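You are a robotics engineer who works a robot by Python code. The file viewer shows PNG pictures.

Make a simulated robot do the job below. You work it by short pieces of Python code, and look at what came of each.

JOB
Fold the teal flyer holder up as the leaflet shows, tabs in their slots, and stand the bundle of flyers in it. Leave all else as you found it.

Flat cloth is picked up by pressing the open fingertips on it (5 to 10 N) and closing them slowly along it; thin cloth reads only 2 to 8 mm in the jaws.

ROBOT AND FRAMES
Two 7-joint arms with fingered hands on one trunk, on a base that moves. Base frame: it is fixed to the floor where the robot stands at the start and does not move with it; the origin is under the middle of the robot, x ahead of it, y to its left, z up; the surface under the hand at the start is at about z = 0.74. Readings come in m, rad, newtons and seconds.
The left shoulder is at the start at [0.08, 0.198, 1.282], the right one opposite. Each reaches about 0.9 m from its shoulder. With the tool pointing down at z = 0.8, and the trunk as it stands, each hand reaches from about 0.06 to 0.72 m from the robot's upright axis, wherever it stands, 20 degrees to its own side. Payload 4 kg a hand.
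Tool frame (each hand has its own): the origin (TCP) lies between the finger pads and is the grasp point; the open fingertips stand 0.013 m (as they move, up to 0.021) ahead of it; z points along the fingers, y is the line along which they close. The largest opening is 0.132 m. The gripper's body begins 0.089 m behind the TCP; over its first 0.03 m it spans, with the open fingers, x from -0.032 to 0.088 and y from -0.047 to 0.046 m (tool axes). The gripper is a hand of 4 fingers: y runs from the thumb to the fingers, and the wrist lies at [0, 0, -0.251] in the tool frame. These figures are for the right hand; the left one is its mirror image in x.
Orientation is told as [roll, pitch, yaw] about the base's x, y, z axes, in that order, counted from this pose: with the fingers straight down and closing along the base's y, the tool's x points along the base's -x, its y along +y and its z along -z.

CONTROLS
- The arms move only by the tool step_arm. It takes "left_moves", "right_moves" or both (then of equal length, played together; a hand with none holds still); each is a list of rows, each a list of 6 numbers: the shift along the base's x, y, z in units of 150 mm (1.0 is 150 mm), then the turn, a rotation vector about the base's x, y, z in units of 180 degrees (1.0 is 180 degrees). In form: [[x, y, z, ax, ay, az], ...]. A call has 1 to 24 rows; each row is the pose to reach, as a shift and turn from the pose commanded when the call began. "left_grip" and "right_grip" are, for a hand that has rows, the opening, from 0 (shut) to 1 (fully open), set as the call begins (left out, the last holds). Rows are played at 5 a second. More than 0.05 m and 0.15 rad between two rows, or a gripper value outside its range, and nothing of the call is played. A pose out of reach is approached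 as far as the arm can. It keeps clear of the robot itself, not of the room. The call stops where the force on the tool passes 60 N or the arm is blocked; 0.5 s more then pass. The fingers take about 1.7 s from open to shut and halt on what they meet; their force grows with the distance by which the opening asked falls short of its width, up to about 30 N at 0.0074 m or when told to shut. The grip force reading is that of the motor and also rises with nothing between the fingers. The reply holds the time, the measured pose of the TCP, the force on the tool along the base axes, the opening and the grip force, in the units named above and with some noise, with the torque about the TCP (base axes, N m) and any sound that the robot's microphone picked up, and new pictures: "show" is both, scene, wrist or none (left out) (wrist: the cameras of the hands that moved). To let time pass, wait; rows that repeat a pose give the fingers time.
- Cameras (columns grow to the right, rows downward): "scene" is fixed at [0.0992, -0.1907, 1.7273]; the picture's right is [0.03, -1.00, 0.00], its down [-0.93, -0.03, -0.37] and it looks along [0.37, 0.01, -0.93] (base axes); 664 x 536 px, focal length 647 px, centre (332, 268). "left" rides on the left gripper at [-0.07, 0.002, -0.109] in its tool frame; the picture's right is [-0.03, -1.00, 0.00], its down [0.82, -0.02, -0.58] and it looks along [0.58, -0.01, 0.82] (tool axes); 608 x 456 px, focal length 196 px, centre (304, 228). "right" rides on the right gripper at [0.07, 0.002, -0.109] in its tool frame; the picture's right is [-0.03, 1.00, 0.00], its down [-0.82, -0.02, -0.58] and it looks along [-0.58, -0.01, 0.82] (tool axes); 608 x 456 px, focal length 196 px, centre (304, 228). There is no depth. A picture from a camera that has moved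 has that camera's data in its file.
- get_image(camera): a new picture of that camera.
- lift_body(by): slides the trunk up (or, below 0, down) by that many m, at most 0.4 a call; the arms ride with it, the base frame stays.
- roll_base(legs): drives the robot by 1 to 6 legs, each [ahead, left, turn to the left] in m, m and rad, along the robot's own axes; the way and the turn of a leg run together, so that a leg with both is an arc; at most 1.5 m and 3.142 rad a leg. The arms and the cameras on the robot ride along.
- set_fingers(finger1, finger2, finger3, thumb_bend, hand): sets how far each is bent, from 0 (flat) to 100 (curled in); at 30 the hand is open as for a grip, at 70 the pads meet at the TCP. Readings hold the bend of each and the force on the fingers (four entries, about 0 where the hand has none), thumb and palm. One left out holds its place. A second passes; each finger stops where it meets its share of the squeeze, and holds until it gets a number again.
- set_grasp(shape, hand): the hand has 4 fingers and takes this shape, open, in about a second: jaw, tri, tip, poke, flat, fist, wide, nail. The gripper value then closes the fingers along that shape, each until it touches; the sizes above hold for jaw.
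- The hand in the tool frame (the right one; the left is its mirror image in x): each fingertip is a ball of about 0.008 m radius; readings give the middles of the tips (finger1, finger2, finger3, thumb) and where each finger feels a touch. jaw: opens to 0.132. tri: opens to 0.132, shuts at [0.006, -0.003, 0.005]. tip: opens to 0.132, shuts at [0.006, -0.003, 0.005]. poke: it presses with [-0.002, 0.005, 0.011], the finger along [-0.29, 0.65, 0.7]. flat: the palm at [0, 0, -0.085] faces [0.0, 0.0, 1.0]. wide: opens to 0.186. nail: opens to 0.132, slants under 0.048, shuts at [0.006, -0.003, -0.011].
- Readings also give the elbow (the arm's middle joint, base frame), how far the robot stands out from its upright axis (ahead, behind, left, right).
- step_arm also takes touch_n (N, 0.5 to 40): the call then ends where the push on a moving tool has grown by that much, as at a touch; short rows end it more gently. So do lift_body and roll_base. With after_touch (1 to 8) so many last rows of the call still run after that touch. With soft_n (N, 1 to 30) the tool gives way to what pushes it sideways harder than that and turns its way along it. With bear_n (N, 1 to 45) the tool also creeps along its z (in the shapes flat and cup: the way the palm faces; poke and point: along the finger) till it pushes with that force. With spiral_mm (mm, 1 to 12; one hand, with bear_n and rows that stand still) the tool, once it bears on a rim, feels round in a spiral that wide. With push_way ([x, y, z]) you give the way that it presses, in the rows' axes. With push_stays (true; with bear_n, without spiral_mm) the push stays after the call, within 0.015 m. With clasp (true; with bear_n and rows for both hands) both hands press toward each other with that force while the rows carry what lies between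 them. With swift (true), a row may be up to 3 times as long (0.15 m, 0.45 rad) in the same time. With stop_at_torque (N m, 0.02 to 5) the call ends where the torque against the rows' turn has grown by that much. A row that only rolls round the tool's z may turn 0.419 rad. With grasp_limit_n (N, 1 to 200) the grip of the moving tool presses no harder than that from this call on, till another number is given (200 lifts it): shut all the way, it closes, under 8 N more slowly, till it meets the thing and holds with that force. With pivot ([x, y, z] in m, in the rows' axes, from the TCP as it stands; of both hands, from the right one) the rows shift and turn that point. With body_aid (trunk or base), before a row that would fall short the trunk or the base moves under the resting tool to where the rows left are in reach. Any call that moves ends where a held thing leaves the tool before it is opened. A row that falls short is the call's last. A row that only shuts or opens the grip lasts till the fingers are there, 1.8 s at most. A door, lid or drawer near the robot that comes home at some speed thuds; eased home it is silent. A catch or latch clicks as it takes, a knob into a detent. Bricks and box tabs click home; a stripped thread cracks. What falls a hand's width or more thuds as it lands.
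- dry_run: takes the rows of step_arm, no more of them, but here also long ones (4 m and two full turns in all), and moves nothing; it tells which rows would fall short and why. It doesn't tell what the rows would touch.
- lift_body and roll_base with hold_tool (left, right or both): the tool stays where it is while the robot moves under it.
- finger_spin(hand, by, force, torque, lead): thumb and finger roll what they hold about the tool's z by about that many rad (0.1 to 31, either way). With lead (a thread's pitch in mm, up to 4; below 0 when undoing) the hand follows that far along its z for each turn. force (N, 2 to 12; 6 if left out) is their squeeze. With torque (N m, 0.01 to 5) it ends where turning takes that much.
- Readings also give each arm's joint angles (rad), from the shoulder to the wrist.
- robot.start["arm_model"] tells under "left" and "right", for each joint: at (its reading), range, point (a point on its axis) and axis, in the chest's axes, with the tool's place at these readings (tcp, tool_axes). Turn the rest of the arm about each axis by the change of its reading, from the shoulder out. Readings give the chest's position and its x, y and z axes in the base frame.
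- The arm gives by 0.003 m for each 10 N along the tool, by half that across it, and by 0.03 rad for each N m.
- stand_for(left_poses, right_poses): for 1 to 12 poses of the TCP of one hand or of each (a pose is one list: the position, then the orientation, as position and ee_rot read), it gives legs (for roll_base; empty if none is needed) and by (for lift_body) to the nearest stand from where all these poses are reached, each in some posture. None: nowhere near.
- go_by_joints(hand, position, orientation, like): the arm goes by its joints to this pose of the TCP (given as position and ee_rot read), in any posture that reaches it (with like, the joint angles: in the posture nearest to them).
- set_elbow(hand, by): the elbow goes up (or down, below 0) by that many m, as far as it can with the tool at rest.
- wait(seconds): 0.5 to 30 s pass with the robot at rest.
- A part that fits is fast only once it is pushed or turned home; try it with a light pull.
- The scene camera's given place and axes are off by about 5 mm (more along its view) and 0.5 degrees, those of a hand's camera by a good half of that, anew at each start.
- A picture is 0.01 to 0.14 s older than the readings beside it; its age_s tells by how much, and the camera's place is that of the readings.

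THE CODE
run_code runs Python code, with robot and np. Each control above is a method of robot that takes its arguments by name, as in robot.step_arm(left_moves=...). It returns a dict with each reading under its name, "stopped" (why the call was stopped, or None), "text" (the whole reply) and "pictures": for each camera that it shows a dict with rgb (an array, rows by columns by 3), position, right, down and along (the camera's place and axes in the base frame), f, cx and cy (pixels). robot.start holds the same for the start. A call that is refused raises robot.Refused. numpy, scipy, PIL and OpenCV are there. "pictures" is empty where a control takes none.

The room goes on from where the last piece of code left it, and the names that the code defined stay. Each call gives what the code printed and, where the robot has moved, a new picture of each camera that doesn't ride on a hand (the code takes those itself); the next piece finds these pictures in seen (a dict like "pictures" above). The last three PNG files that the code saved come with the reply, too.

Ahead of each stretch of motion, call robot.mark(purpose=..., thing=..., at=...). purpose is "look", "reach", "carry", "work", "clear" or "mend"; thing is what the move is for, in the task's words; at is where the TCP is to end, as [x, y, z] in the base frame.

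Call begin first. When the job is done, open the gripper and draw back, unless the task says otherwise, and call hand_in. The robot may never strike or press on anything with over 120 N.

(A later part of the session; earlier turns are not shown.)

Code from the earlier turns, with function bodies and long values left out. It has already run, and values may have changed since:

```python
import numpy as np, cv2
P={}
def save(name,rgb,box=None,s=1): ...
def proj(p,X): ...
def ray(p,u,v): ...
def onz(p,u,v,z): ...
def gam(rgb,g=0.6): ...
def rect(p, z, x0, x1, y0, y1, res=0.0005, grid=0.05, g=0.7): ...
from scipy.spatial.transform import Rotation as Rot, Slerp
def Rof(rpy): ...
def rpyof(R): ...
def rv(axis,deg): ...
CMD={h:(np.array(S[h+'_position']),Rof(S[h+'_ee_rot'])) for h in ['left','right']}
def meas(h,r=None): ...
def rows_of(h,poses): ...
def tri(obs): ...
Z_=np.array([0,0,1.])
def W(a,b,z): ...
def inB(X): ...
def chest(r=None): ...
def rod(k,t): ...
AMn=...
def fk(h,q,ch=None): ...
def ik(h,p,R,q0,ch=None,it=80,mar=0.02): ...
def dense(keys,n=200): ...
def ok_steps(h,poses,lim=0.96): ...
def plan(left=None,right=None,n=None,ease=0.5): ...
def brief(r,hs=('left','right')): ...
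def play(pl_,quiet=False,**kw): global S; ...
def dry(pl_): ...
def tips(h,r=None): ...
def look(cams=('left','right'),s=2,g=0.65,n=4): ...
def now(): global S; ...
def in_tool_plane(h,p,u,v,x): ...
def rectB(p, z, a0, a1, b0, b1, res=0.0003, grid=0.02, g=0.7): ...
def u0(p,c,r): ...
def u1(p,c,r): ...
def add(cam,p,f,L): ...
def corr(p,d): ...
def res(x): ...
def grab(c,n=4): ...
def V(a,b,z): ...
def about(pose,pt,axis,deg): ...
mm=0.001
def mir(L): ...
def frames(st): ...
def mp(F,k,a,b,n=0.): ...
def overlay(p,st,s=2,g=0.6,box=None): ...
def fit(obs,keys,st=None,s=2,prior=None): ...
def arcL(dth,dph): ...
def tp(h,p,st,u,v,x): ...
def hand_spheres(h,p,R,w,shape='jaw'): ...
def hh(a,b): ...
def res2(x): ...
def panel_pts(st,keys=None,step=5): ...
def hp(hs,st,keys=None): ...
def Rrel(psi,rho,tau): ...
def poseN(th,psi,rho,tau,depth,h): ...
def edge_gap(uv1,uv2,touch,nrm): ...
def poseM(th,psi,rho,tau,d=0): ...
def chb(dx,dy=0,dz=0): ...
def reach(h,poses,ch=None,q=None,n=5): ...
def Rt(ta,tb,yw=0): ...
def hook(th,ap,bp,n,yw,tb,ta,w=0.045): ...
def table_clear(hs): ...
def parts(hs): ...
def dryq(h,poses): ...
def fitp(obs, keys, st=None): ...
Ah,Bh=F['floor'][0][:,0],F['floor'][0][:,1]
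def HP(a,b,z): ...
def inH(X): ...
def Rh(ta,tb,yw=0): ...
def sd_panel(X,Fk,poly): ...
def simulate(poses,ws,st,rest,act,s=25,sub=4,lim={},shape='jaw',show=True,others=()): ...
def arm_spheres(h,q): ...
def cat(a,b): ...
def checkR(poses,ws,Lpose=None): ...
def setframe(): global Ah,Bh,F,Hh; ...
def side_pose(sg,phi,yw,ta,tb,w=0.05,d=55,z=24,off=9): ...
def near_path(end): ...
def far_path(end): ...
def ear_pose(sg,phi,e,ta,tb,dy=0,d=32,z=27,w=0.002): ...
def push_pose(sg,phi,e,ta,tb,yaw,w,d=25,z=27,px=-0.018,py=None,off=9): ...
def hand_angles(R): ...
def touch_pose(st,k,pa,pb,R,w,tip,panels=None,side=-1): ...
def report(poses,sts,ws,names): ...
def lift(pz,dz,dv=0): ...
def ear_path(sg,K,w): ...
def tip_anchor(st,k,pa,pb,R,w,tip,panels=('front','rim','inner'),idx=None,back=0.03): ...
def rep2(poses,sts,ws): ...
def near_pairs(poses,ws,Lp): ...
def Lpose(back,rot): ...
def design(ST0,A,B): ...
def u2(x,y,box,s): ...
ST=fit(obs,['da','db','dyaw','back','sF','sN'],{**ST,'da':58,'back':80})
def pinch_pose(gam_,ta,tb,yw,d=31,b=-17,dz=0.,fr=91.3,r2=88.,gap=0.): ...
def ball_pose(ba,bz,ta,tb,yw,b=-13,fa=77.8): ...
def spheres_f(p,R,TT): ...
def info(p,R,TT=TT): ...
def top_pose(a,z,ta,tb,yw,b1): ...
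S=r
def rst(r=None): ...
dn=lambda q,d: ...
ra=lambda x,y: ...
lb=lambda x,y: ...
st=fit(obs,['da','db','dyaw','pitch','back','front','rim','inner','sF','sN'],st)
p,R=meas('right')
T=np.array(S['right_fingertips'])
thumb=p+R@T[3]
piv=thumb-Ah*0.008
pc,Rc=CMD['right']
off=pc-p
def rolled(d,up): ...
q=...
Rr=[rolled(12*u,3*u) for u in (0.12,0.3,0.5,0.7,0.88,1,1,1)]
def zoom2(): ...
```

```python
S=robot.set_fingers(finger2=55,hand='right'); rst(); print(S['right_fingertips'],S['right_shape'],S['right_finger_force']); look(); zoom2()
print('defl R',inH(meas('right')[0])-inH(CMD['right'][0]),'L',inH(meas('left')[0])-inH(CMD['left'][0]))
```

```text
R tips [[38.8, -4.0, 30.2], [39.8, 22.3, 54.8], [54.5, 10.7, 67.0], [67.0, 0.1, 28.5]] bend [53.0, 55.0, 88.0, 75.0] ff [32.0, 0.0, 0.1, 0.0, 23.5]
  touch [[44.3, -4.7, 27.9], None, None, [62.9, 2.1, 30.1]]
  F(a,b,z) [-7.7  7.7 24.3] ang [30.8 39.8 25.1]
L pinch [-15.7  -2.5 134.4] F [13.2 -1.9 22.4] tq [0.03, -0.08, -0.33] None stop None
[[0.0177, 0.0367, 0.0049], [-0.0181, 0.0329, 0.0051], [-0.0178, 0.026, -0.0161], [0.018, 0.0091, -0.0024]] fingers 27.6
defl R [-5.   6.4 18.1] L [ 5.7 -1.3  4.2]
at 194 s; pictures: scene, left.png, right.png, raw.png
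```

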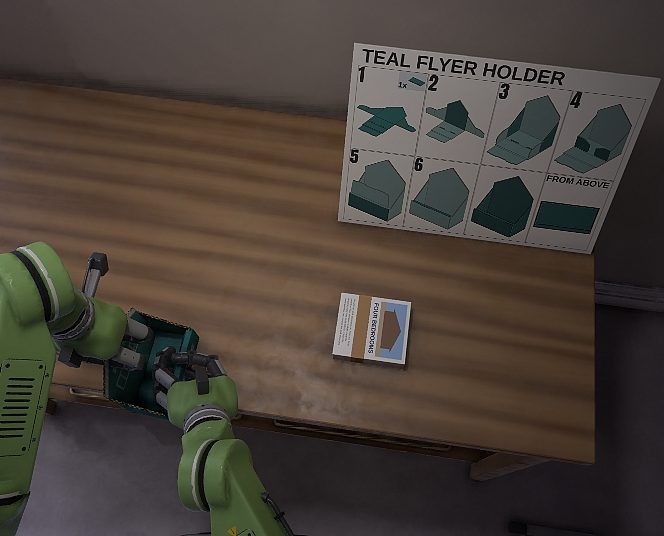

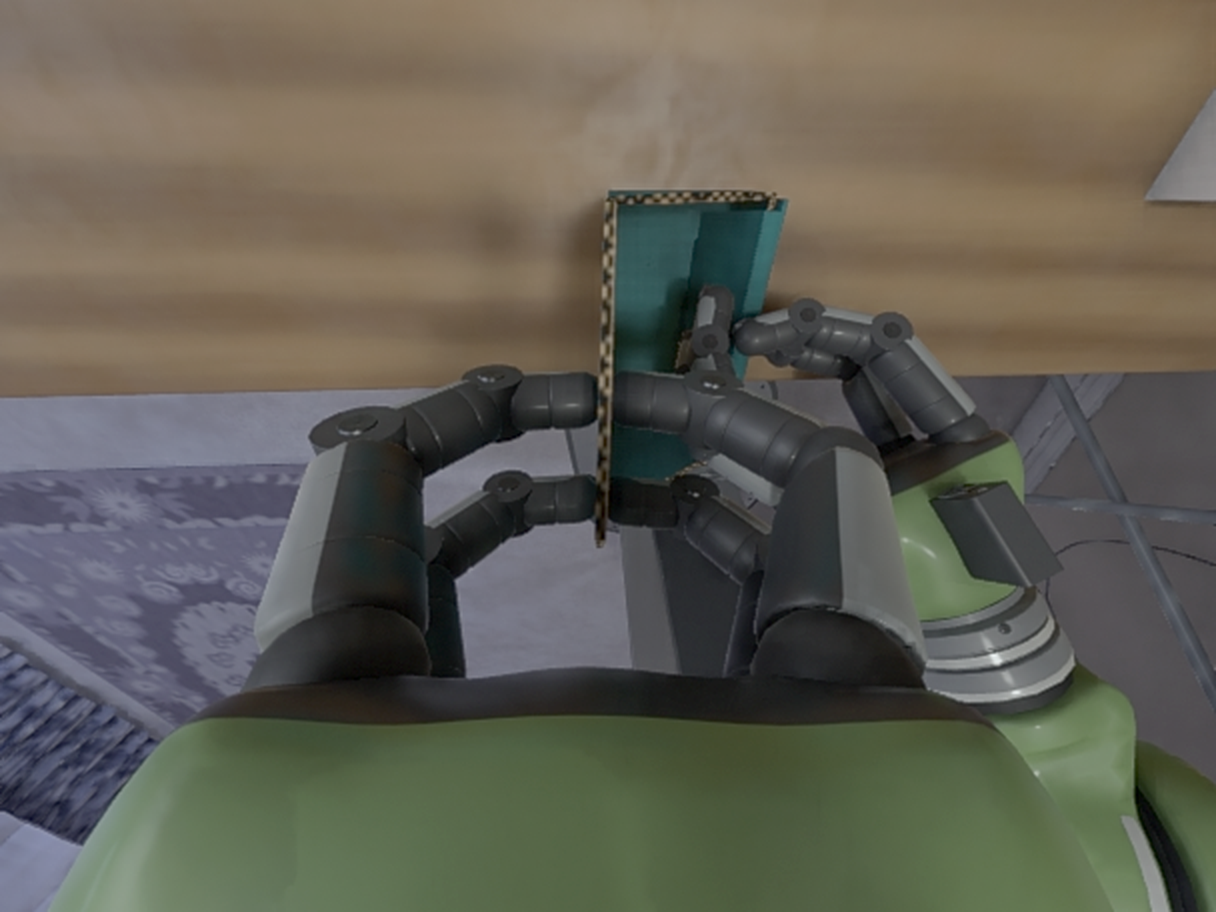

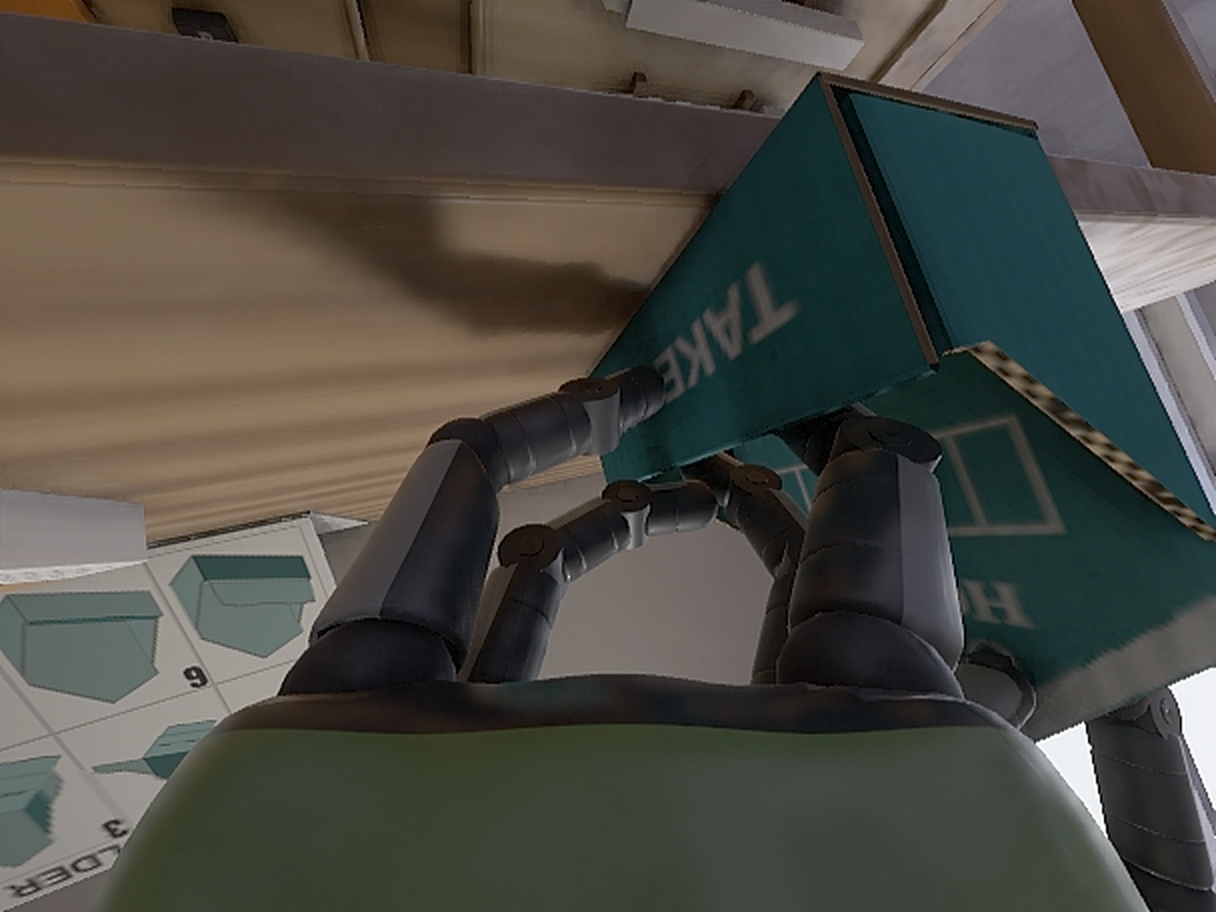

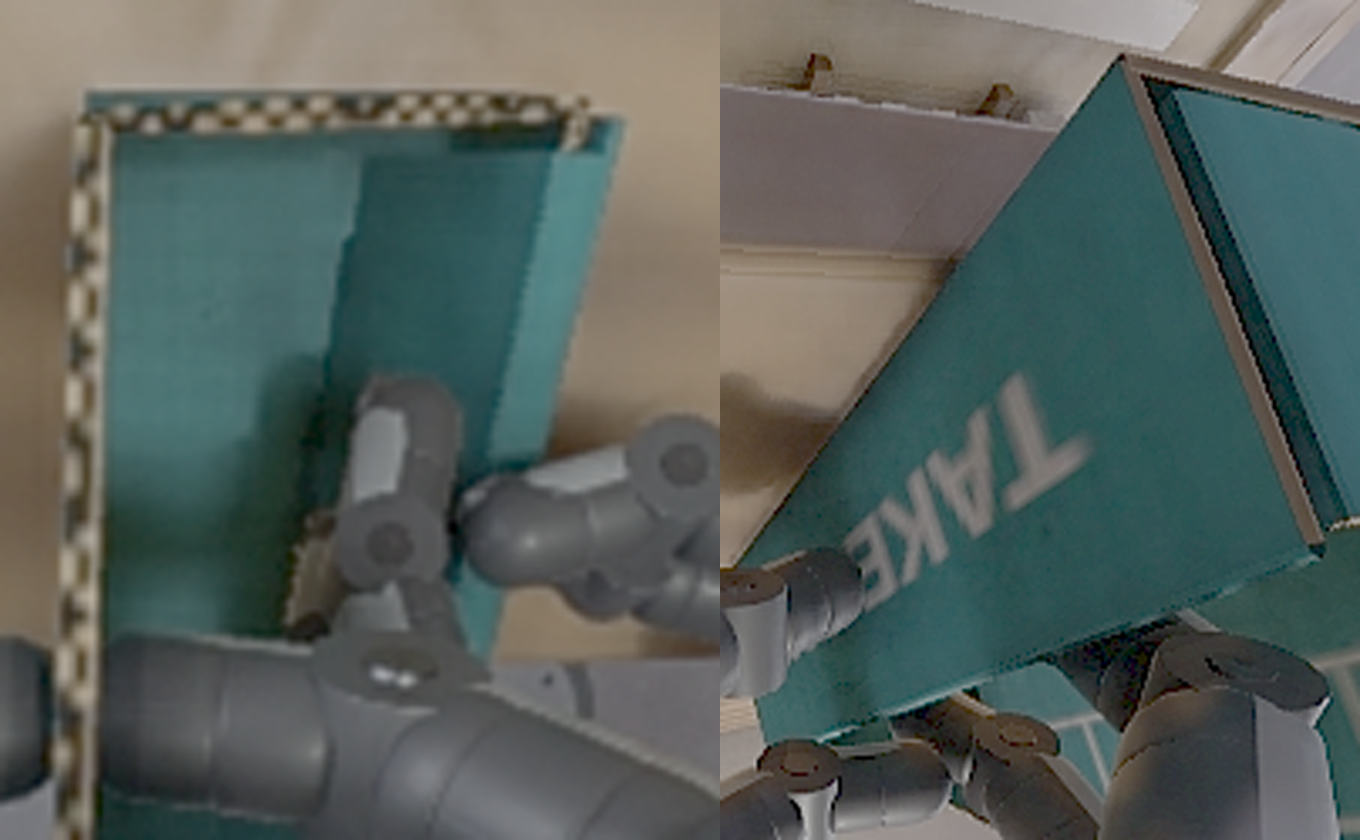

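```python
def split(r=None):
    r=r or S; p,R=meas('right',r); T=np.array(r['right_fingertips']); c1=p+R@T[0]; ct=p+R@T[3]
    g=np.radians(71); n=Ah*np.sin(g)-Z_*np.cos(g); t=Ah*np.cos(g)+Z_*np.sin(g)
    r1=c1+n*0.0075; rt=ct-Ah*0.0075
    Ft=np.array(r.get('right_mean force',r['right_contact_force'])); M=np.array(r['right_torque'])
    Mt=M+np.cross(p-rt,Ft); N=r['right_finger forces'][0]
    d=r1-rt; Tt=(-(Mt@Bh)-N*np.cross(d,n)@Bh)/(np.cross(d,t)@Bh)
    print('torque',M,'about thumb (a,b,z)',np.round([Mt@Ah,Mt@Bh,Mt[2]],3),'d',np.round([d@Ah*1e3,d@Bh*1e3,d[2]*1e3],1),'T up on flap %.1f'%Tt,'thumb down %.1f'%(Ft[2]-N*np.cos(g)+Tt*np.sin(g)))
split()
```

```text
torque [ 0.63  0.3  -0.37] about thumb (a,b,z) [-0.034  0.185 -0.132] d [-13.6  -4.1  -0.7] T up on flap -1.7 thumb down 12.2
at 194 s; pictures: none, as the robot has not moved
```

```python
q0=np.array(S['right_joint angles'])
def track(poses,q,prev,h='right',ch=None):
    worst=0
    for (p,R) in poses:
        sl=Slerp([0,1],Rot.from_matrix([prev[1],R]))
        for u in np.linspace(0,1,7)[1:]:
            q,e=ik(h,prev[0]*(1-u)+p*u,sl(u).as_matrix(),q,ch); worst=max(worst,e)
        prev=(p,R)
    return q,e,worst
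print('lock poses')
for pos in ([0.37,0.05,0.765],[0.39,0.0,0.765]):
  for psi in (0,-15,-30,-40):
    o=[];q=q0;prev=meas('right')
    for ta in (4,12,18,24):
        g=(np.array(pos),rv(Z_,psi)@Rh(ta,2,0)); q,e,w=track([g],q,prev); prev=g; o.append((ta,round(q[4],2),round(q[6],2),round(e*1000)))
    print(pos,psi,o)
print('pick')
cb=np.array([0.3875,-0.2355,0.7525]); up=np.array([-0.0125,-0.109,0]); up/=np.linalg.norm(up); wx=np.cross(up,Z_)
print(up,wx)
def pickR(lean,sgn):
    z=-np.cos(np.radians(lean))*Z_-np.sin(np.radians(lean))*up; y=sgn*wx; return np.array([np.cross(y,z),y,z]).T
rng=np.random.default_rng(0); rg=AMn['right']['rg']
def multi(p,R,h='right',n=12,ch=None):
    out=[]; rg=AMn[h]['rg']
    for i in range(n):
        q,e=ik(h,p,R,rg[:,0]+rng.random(7)*(rg[:,1]-rg[:,0]),ch)
        if e<1e-3: out.append(q)
    return out
for lean in (0,15,25,35,45):
    for sgn in (1,-1):
        g=(cb+up*0.035,pickR(lean,sgn)); q,e,w=track([g],q0,meas('right'))
        print(lean,sgn,np.round(q,2),round(e*1000),'toolx',np.round(g[1][:,0],2),len(multi(*g)))
```

```text
lock poses
[0.37, 0.05, 0.765] 0 [(4, np.float64(2.51), np.float64(1.53), 0), (12, np.float64(2.67), np.float64(1.52), 0), (18, np.float64(2.8), np.float64(1.51), 0), (24, np.float64(2.84), np.float64(1.47), 14)]
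[0.37, 0.05, 0.765] -15 [(4, np.float64(2.49), np.float64(1.8), 0), (12, np.float64(2.64), np.float64(1.82), 0), (18, np.float64(2.76), np.float64(1.82), 0), (24, np.float64(2.84), np.float64(1.82), 5)]
[0.37, 0.05, 0.765] -30 [(4, np.float64(2.47), np.float64(2.07), 0), (12, np.float64(2.59), np.float64(2.11), 0), (18, np.float64(2.7), np.float64(2.14), 0), (24, np.float64(2.81), np.float64(2.16), 0)]
[0.37, 0.05, 0.765] -40 [(4, np.float64(2.46), np.float64(2.25), 0), (12, np.float64(2.56), np.float64(2.3), 0), (18, np.float64(2.64), np.float64(2.35), 0), (24, np.float64(2.73), np.float64(2.39), 0)]
[0.39, 0.0, 0.765] 0 [(4, np.float64(2.51), np.float64(1.41), 0), (12, np.float64(2.68), np.float64(1.4), 0), (18, np.float64(2.8), np.float64(1.38), 0), (24, np.float64(2.84), np.float64(1.34), 14)]
[0.39, 0.0, 0.765] -15 [(4, np.float64(2.5), np.float64(1.69), 0), (12, np.float64(2.65), np.float64(1.69), 0), (18, np.float64(2.78), np.float64(1.69), 0), (24, np.float64(2.84), np.float64(1.68), 9)]
[0.39, 0.0, 0.765] -30 [(4, np.float64(2.48), np.float64(1.95), 0), (12, np.float64(2.61), np.float64(1.99), 0), (18, np.float64(2.72), np.float64(2.01), 0), (24, np.float64(2.84), np.float64(2.02), 0)]
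[0.39, 0.0, 0.765] -40 [(4, np.float64(2.46), np.float64(2.13), 0), (12, np.float64(2.58), np.float64(2.18), 0), (18, np.float64(2.67), np.float64(2.22), 0), (24, np.float64(2.78), np.float64(2.25), 0)]
pick
[-0.1139 -0.9935  0.    ] [-0.9935  0.1139  0.    ]
0 1 [ 0.16  0.49 -0.24  1.51  2.36  2.21 -0.82] 0 toolx [-0.11 -0.99 -0.  ] 3
0 -1 [0.16 0.22 0.32 1.18 2.4  2.14 2.36] 0 toolx [0.11 0.99 0.  ] 5
15 1 [ 0.29  0.43 -0.07  1.37  2.62  2.21 -0.91] 0 toolx [-0.11 -0.96 -0.26] 1
15 -1 [0.29 0.25 0.31 1.12 2.66 2.15 2.25] 0 toolx [0.11 0.96 0.26] 5
25 1 [ 0.38  0.47 -0.09  1.28  2.79  2.2  -0.98] 0 toolx [-0.1  -0.9  -0.42] 4
25 -1 [0.38 0.3  0.27 1.05 2.82 2.15 2.18] 0 toolx [0.1  0.9  0.42] 6
35 1 [ 0.45  0.47 -0.05  1.22  2.84  2.32 -1.1 ] 22 toolx [-0.09 -0.81 -0.57] 1
35 -1 [ 0.45  0.63 -0.37  1.38  2.84  2.32  2.04] 22 toolx [0.09 0.81 0.57] 3
45 1 [ 0.52  0.49 -0.06  1.19  2.84  2.5  -1.26] 50 toolx [-0.08 -0.7  -0.71] 2
45 -1 [ 0.51  0.61 -0.29  1.29  2.84  2.49  1.88] 50 toolx [0.08 0.7  0.71] 5
at 194 s; pictures: none, as the robot has not moved
```

```python
lz=lambda x,y:((290+x/6)*2,(80+y/6)*2)
obs=[('right','front',117.3,-65.7,932,364),('right','front',69.2,-65.7,821,77),('right','sN',-46.5,-122,990,347),('right','floor',0,-65.7,1035,126),
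 ('left','front',117.3,65.7,*lz(616,120)),('left','inner',123.8,61.5,*lz(556,153)),('left','inner',170,58.3,*lz(368,158)),('left','inner',173,44,*lz(346,245)),('left','sF',-95,64.2,*lz(95,118)),('left','sF',-46,129.8,*lz(578,103))]
st=fit(obs,['da','db','dyaw','pitch','back','front','rim','inner'],st)
Fq=frames(st)
for k,a,b in [('front',117.3,0),('inner',123.8,0),('inner',173,0),('sF',-46,129.8),('floor',62,0),('floor',0,0),('back',-135,0)]: print(k,a,inH(mp(Fq,k,a,b,0.)))
save('a.png',overlay(P['right'],st,4,0.4,(270,20,608,280))); save('b.png',overlay(P['left'],st,10,0.5,(295,80,410,200)))
```

```text
{'da': 50.1, 'db': -181.1, 'dyaw': -3.4, 'pitch': -1.4, 'back': 89.0, 'front': 89.3, 'rim': 108.2, 'inner': 52.2} res [ 0.5 -0.4  0.1  0.  -2.   0.6  1.1  0.6  0.5 -0.5  0.6 -0.3  0.1 -0.6 -0.1  0.5 -0.5  0.6  0.2  1.9]
front 117.3 [60.2 -4.9 50.6]
inner 123.8 [54.1 -4.7 48.5]
inner 173 [38.1 -4.2  2. ]
sF -46 [57.3 61.  49.6]
floor 62 [53.6 -4.7  2.4]
floor 0 [-8.4 -2.7  0.9]
back -135 [-14.   -2.5 135.8]
at 194 s; pictures: a.png, b.png
```

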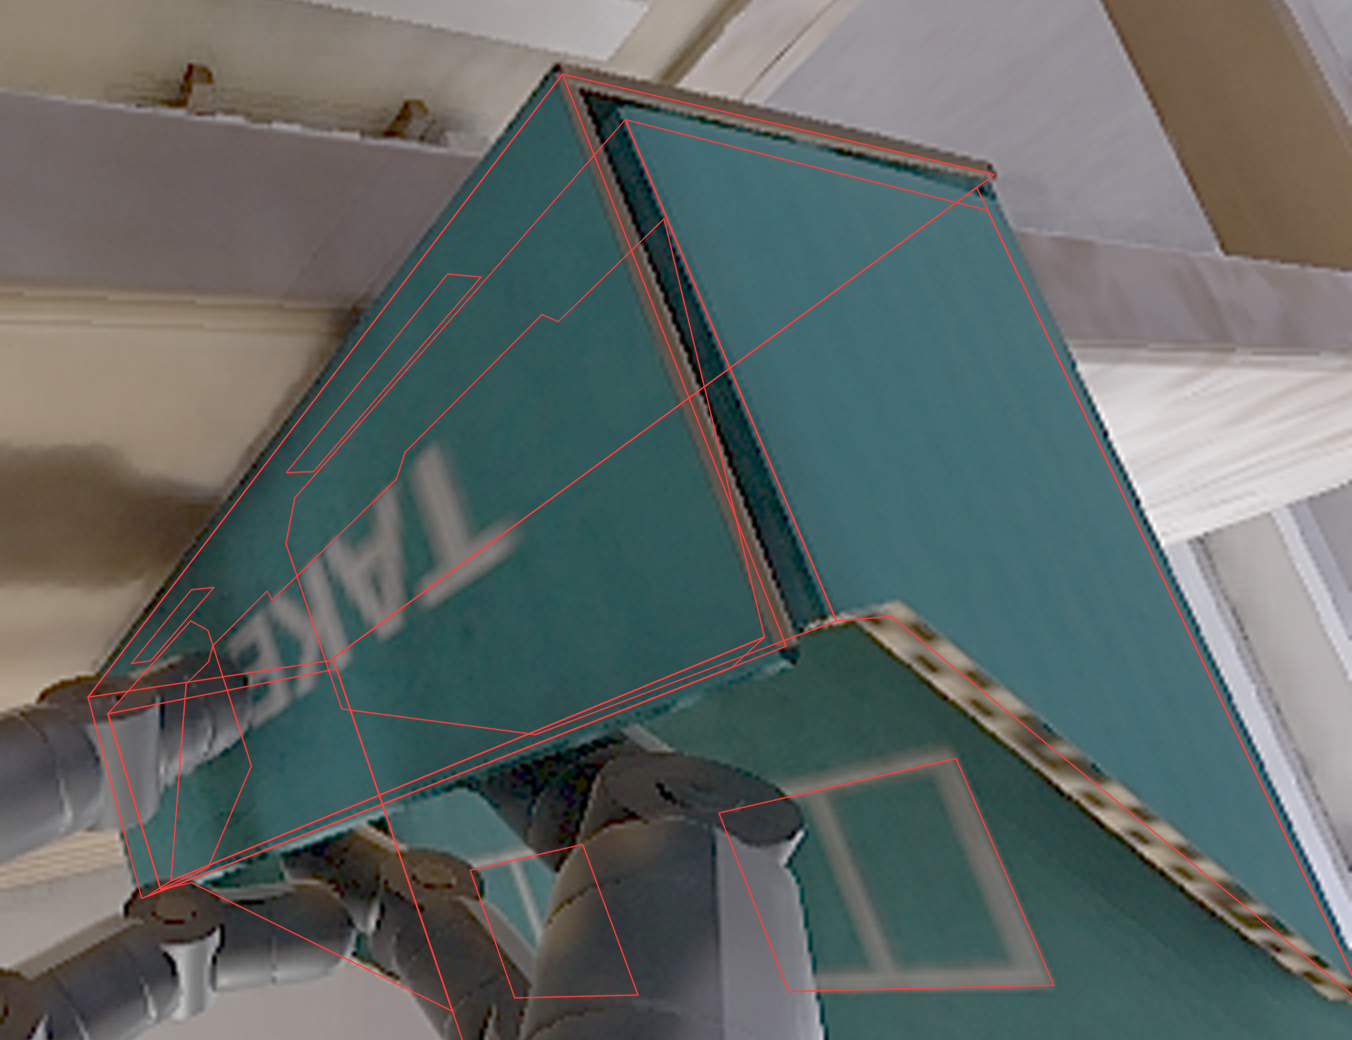

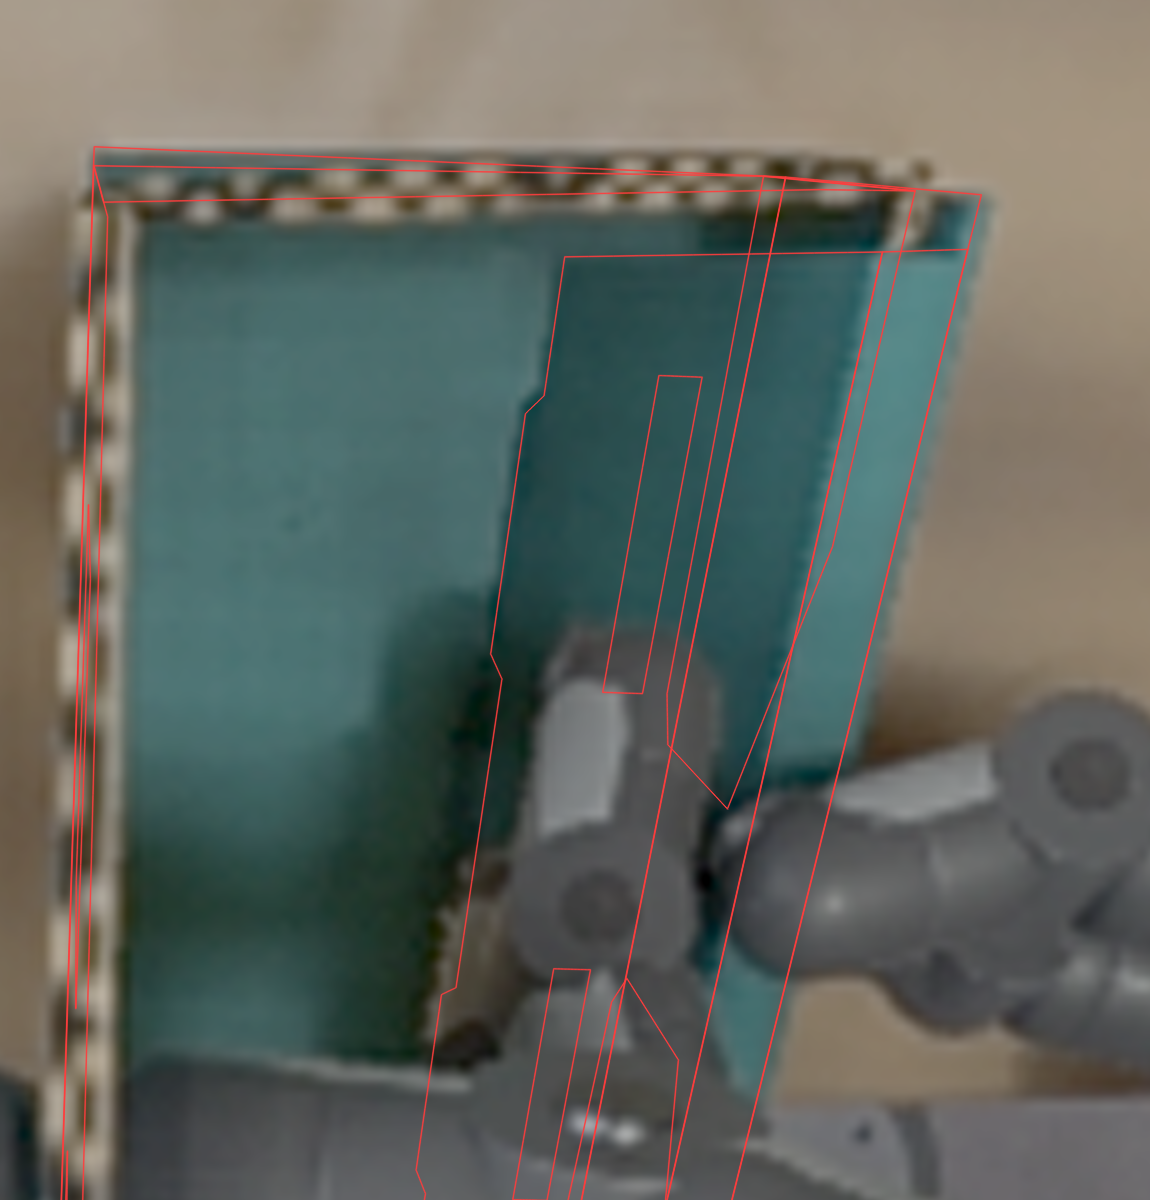

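```python
ST.update(da=50.1,db=-181.1,dyaw=-3.4,back=91,front=90,rim=110,inner=35,sF=88.5,sN=88); setframe(); Fq=frames(ST)
rst()
def symT(w): y=w/2+0.008; return np.array([[0.018,y,0.005],[-0.018,y,0.005],[-0.018,-y,0.005],[0.018,-y,0.005]])
pLm,RLm=meas('left'); RLu=rv(Bh,3.0)@RLm; pinchU=HP(2.4,0,135.3); pinchU=pinchU+Bh*((pLm+RLm@np.array([0,0.001,-0.0125])-pinchU)@Bh)
LU=(pinchU-RLu@np.array([0,0.001,-0.0125]),RLu); print('L tool z',np.round([RLu[:,2]@Ah,RLu[:,2]@Bh],3))
ql,_=ik('left',*LU,S['left_joint angles']); Ls=cat(hand_spheres('left',*LU,0.002,'nail'),arm_spheres('left',ql))
w1=0.15*0.132; TT=symT(w1)
def thumb_pose(a,b,z,ta,tb,yw,TT):
    R=Rh(ta,tb,yw); return (HP(a,b,z)-R@TT[3],R)
for args in [(79,0,38,21,41,25),(79,-2,38,22,42,25),(79,-2,37,24,43,25),(79,-2,38,24,43,22)]:
    g=thumb_pose(*args,TT); T,c1,c2,c3=info(*g,TT); print(args,T.tolist(),'L %.1f side %.1f back %.1f'%(c1*1e3,c2*1e3,c3*1e3))
```

```text
R tips [[47.3, 0.3, 30.2], [47.4, 26.6, 54.8], [62.4, 15.5, 67.0], [75.3, 5.3, 28.5]] bend [53.0, 55.0, 88.0, 75.0] ff [32.0, 0.0, 0.1, 0.0, 23.5]
  touch [[52.7, -0.2, 27.9], None, None, [71.2, 7.2, 30.1]]
  F(a,b,z) [-8.   7.5 24.3] ang [32.1 38.8 27.2]
L pinch [ -7.2  -0.  134.4] F [13.3 -1.5 22.4] tq [0.03, -0.08, -0.33] None stop None
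L tool z [-0.012  0.013]
(79, 0, 38, 21, 41, 25) [[45.2, -11.4, 40.4], [38.6, 13.2, 65.8], [72.5, 24.6, 63.4], [79.0, 0.0, 38.0]] L 11.0 side 3.6 back 16.8
(79, -2, 38, 22, 42, 25) [[45.1, -13.2, 40.8], [39.2, 11.0, 66.7], [73.1, 22.2, 63.9], [79.0, -2.0, 38.0]] L 13.1 side 2.0 back 17.8
(79, -2, 37, 24, 43, 25) [[45.2, -13.1, 40.8], [40.3, 10.8, 67.3], [74.2, 21.9, 63.5], [79.0, -2.0, 37.0]] L 14.5 side 2.0 back 19.9
(79, -2, 38, 24, 43, 22) [[45.0, -11.8, 43.1], [41.9, 12.6, 69.4], [75.9, 22.4, 64.3], [79.0, -2.0, 38.0]] L 11.2 side 5.0 back 21.3
at 194 s; pictures: none, as the robot has not moved
```

```python
G1=thumb_pose(78,2,38,24,42,23,TT); print(info(*G1,TT))
pm,Rm=meas('right'); pc,Rc=CMD['right']; sl=Slerp([0,1],Rot.from_matrix([Rc,G1[1]]))
Rr=[]
for u,ul,uz in [(0.2,0.5,0.1),(0.37,0.85,0.2),(0.54,1,0.4),(0.7,1,0.65),(0.86,1,0.9),(1,1,1),(1,1,1),(1,1,1)]:
    p=pm+(G1[0]-pm)*np.array([u,u,uz])+(pc-pm)*(1-ul); Rr.append((p,sl(u).as_matrix()))
plc,Rlc=CMD['left']; LT=(LU[0]-Z_*0.002,LU[1]); sl2=Slerp([0,1],Rot.from_matrix([Rlc,LT[1]]))
Lr=[(plc+(LT[0]-plc)*u,sl2(u).as_matrix()) for u in (0.3,0.55,0.75,0.9,1,1,1,1)]
robot.mark(purpose='mend',thing='inner flap of the flyer holder',at=list(map(float,G1[0])))
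play({'left':Lr,'right':Rr},quiet=True,right_grip=0.15); rst(); print(S['right_fingertips'],S['right_shape'],S['right_finger_force']); look(); zoom2()
print('defl R',inH(meas('right')[0])-inH(G1[0]),'L',inH(meas('left')[0])-inH(LT[0]))
```

```text
(array([[44.1, -8.4, 42.9],
       [40.3, 16.2, 68.8],
       [74.2, 26.6, 64. ],
       [78. ,  2. , 38. ]]), np.float64(0.008223658556854878), np.float64(0.007410811746985189), np.float64(0.020027574880763437))
R tips [[26.7, -15.1, 39.5], [40.0, 16.1, 61.2], [48.9, 5.2, 72.2], [69.8, -3.5, 35.9]] bend [49.0, 61.0, 84.0, 72.0] ff [1.2, 0.0, 0.0, 0.1, 16.6]
  touch [[29.5, -15.5, 32.0], None, None, [65.4, -2.4, 35.8]]
  F(a,b,z) [13.7  3.6 -7. ] ang [22.7 42.  22.7]
L pinch [ -0.9   0.4 135.1] F [-8.3 -3.4 19.7] tq [0.02, 0.02, -0.4] None stop None
[[0.0169, 0.0416, 0.0042], [-0.0185, 0.0226, 0.0064], [-0.0179, 0.0186, -0.011], [0.0166, -0.0031, 0.002]] jaw 0.1
defl R [ 4.9 -0.2 -7.2] L [-3.4  0.3  1.8]
at 196 s; pictures: scene, left.png, right.png, raw.png
```

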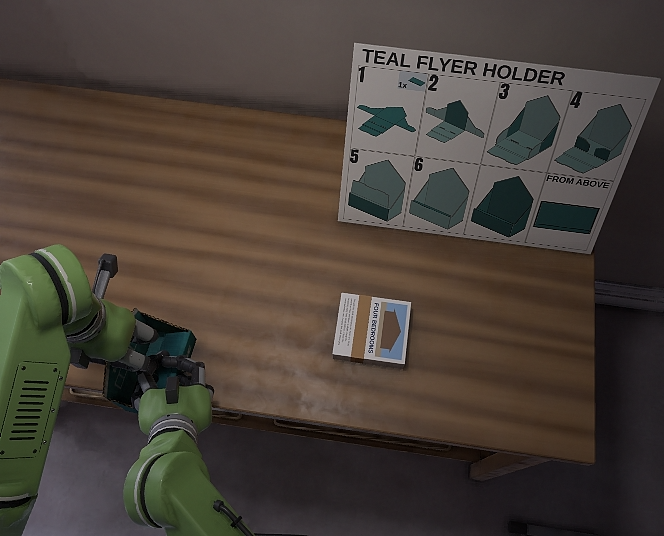

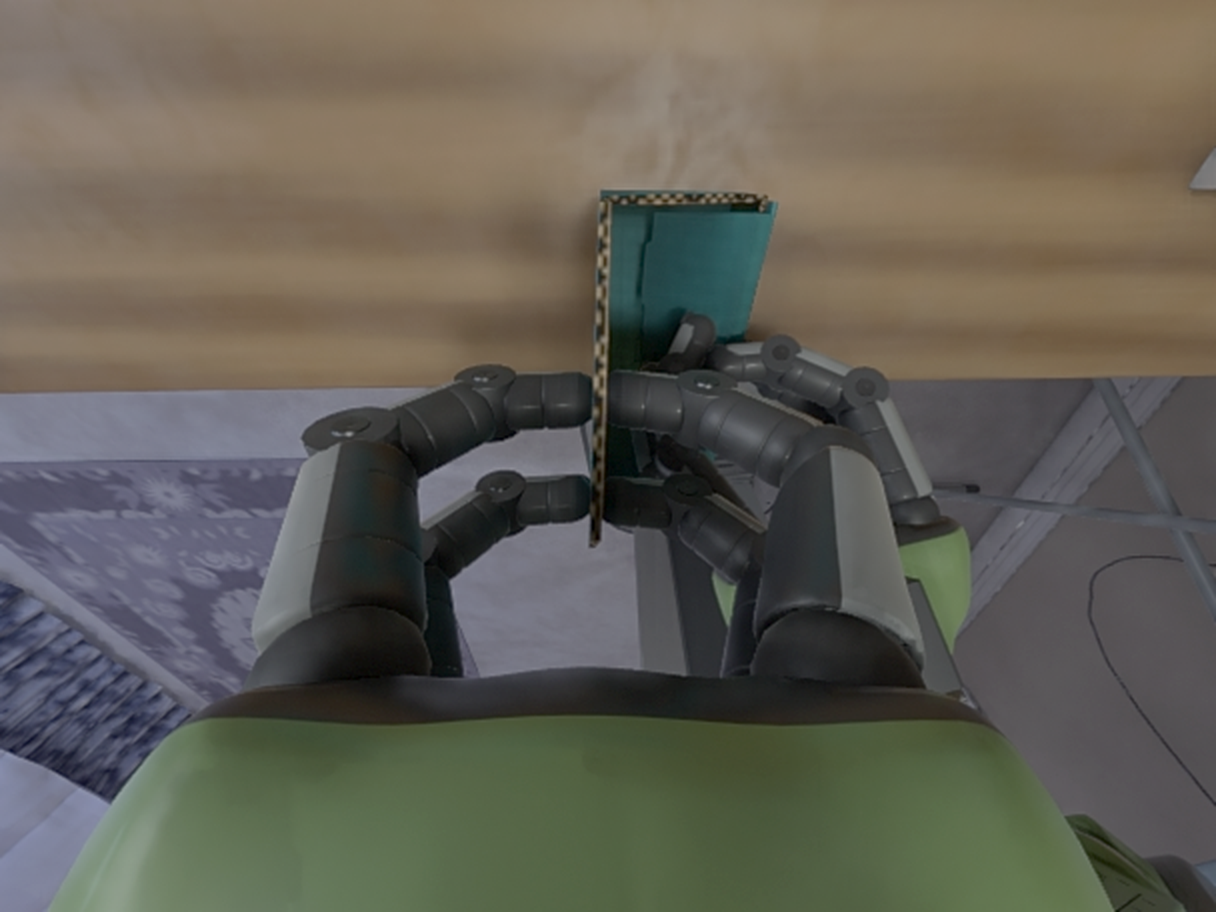

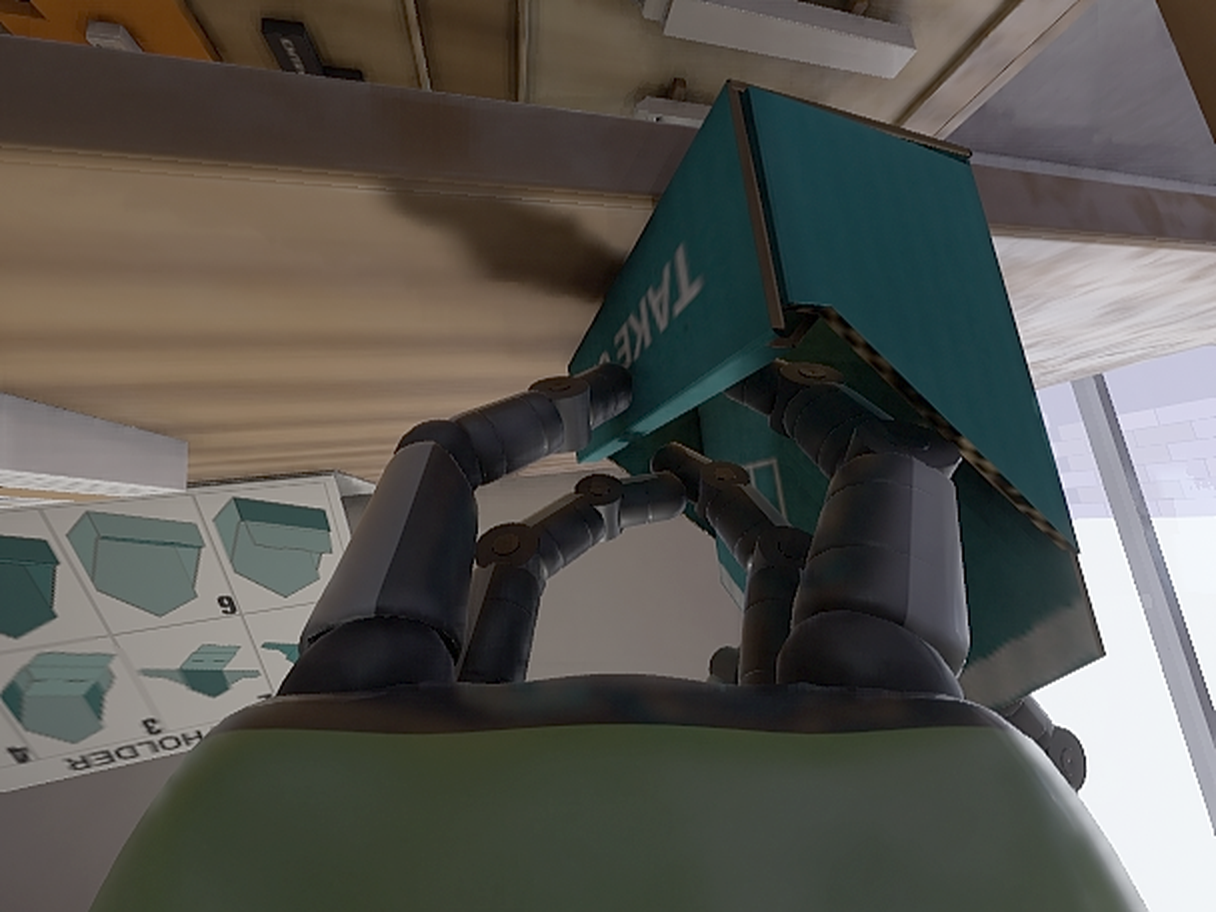

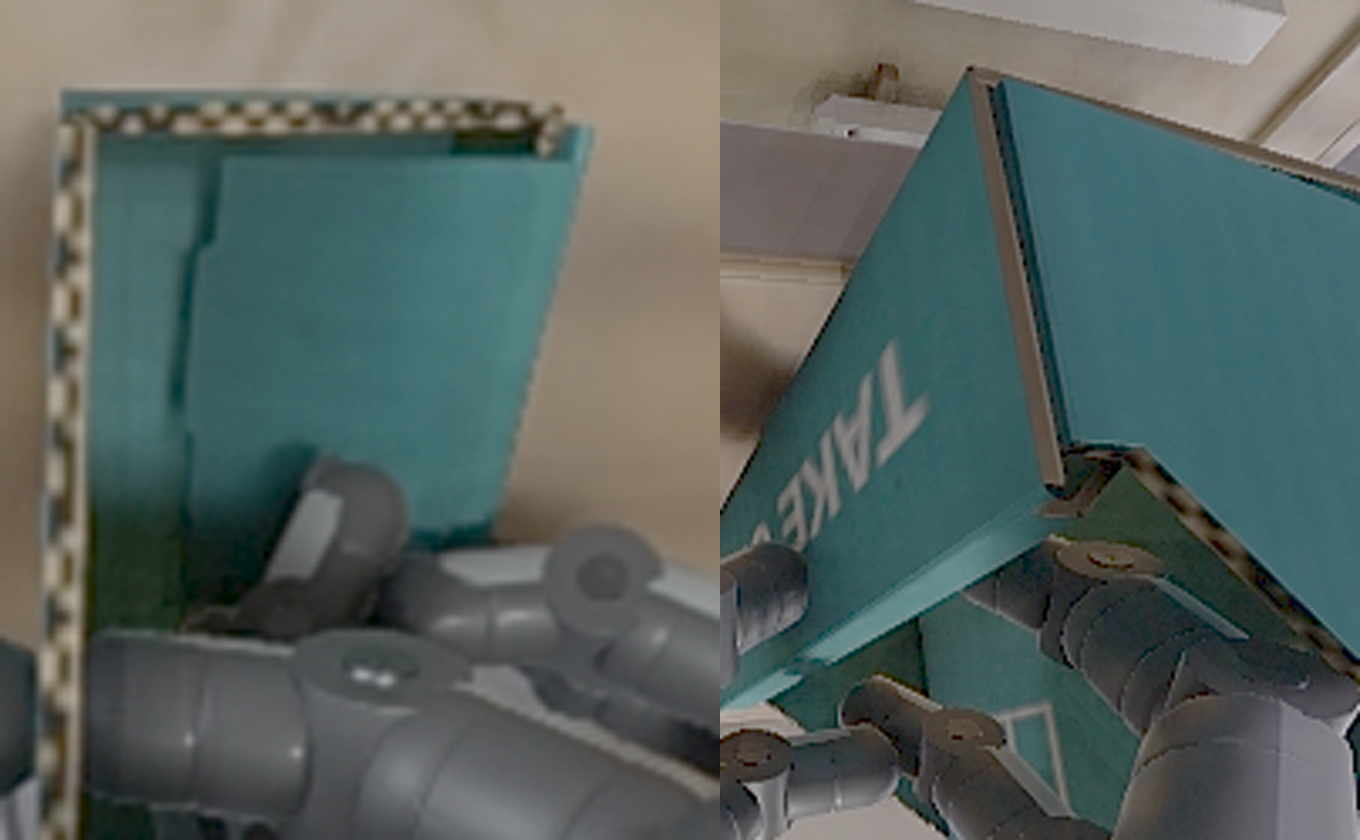

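```python
print(S['right_gripper_width'])
S=robot.set_fingers(finger1=62,hand='right'); rst(); print(S['right_fingertips'])
look(); zoom2()
```

```text
0.0163
R tips [[34.7, -12.6, 35.9], [41.1, 15.2, 59.8], [51.5, 4.8, 71.4], [67.3, -6.5, 38.1]] bend [54.0, 61.0, 84.0, 74.0] ff [2.5, 0.0, 0.0, 0.0, 20.3]
  touch [[38.7, -13.9, 31.7], None, None, [63.1, -6.7, 37.1]]
  F(a,b,z) [18.1  6.  -3. ] ang [22.4 42.  22.6]
L pinch [ -2.8   0.8 135.4] F [-13.9  -4.8  20.9] tq [0.02, 0.01, -0.49] None stop None
[[0.0178, 0.0333, 0.0061], [-0.0177, 0.022, 0.0065], [-0.0177, 0.0164, -0.0114], [0.0159, 0.0008, -0.0006]]
at 198 s; pictures: scene, left.png, right.png, raw.png
```

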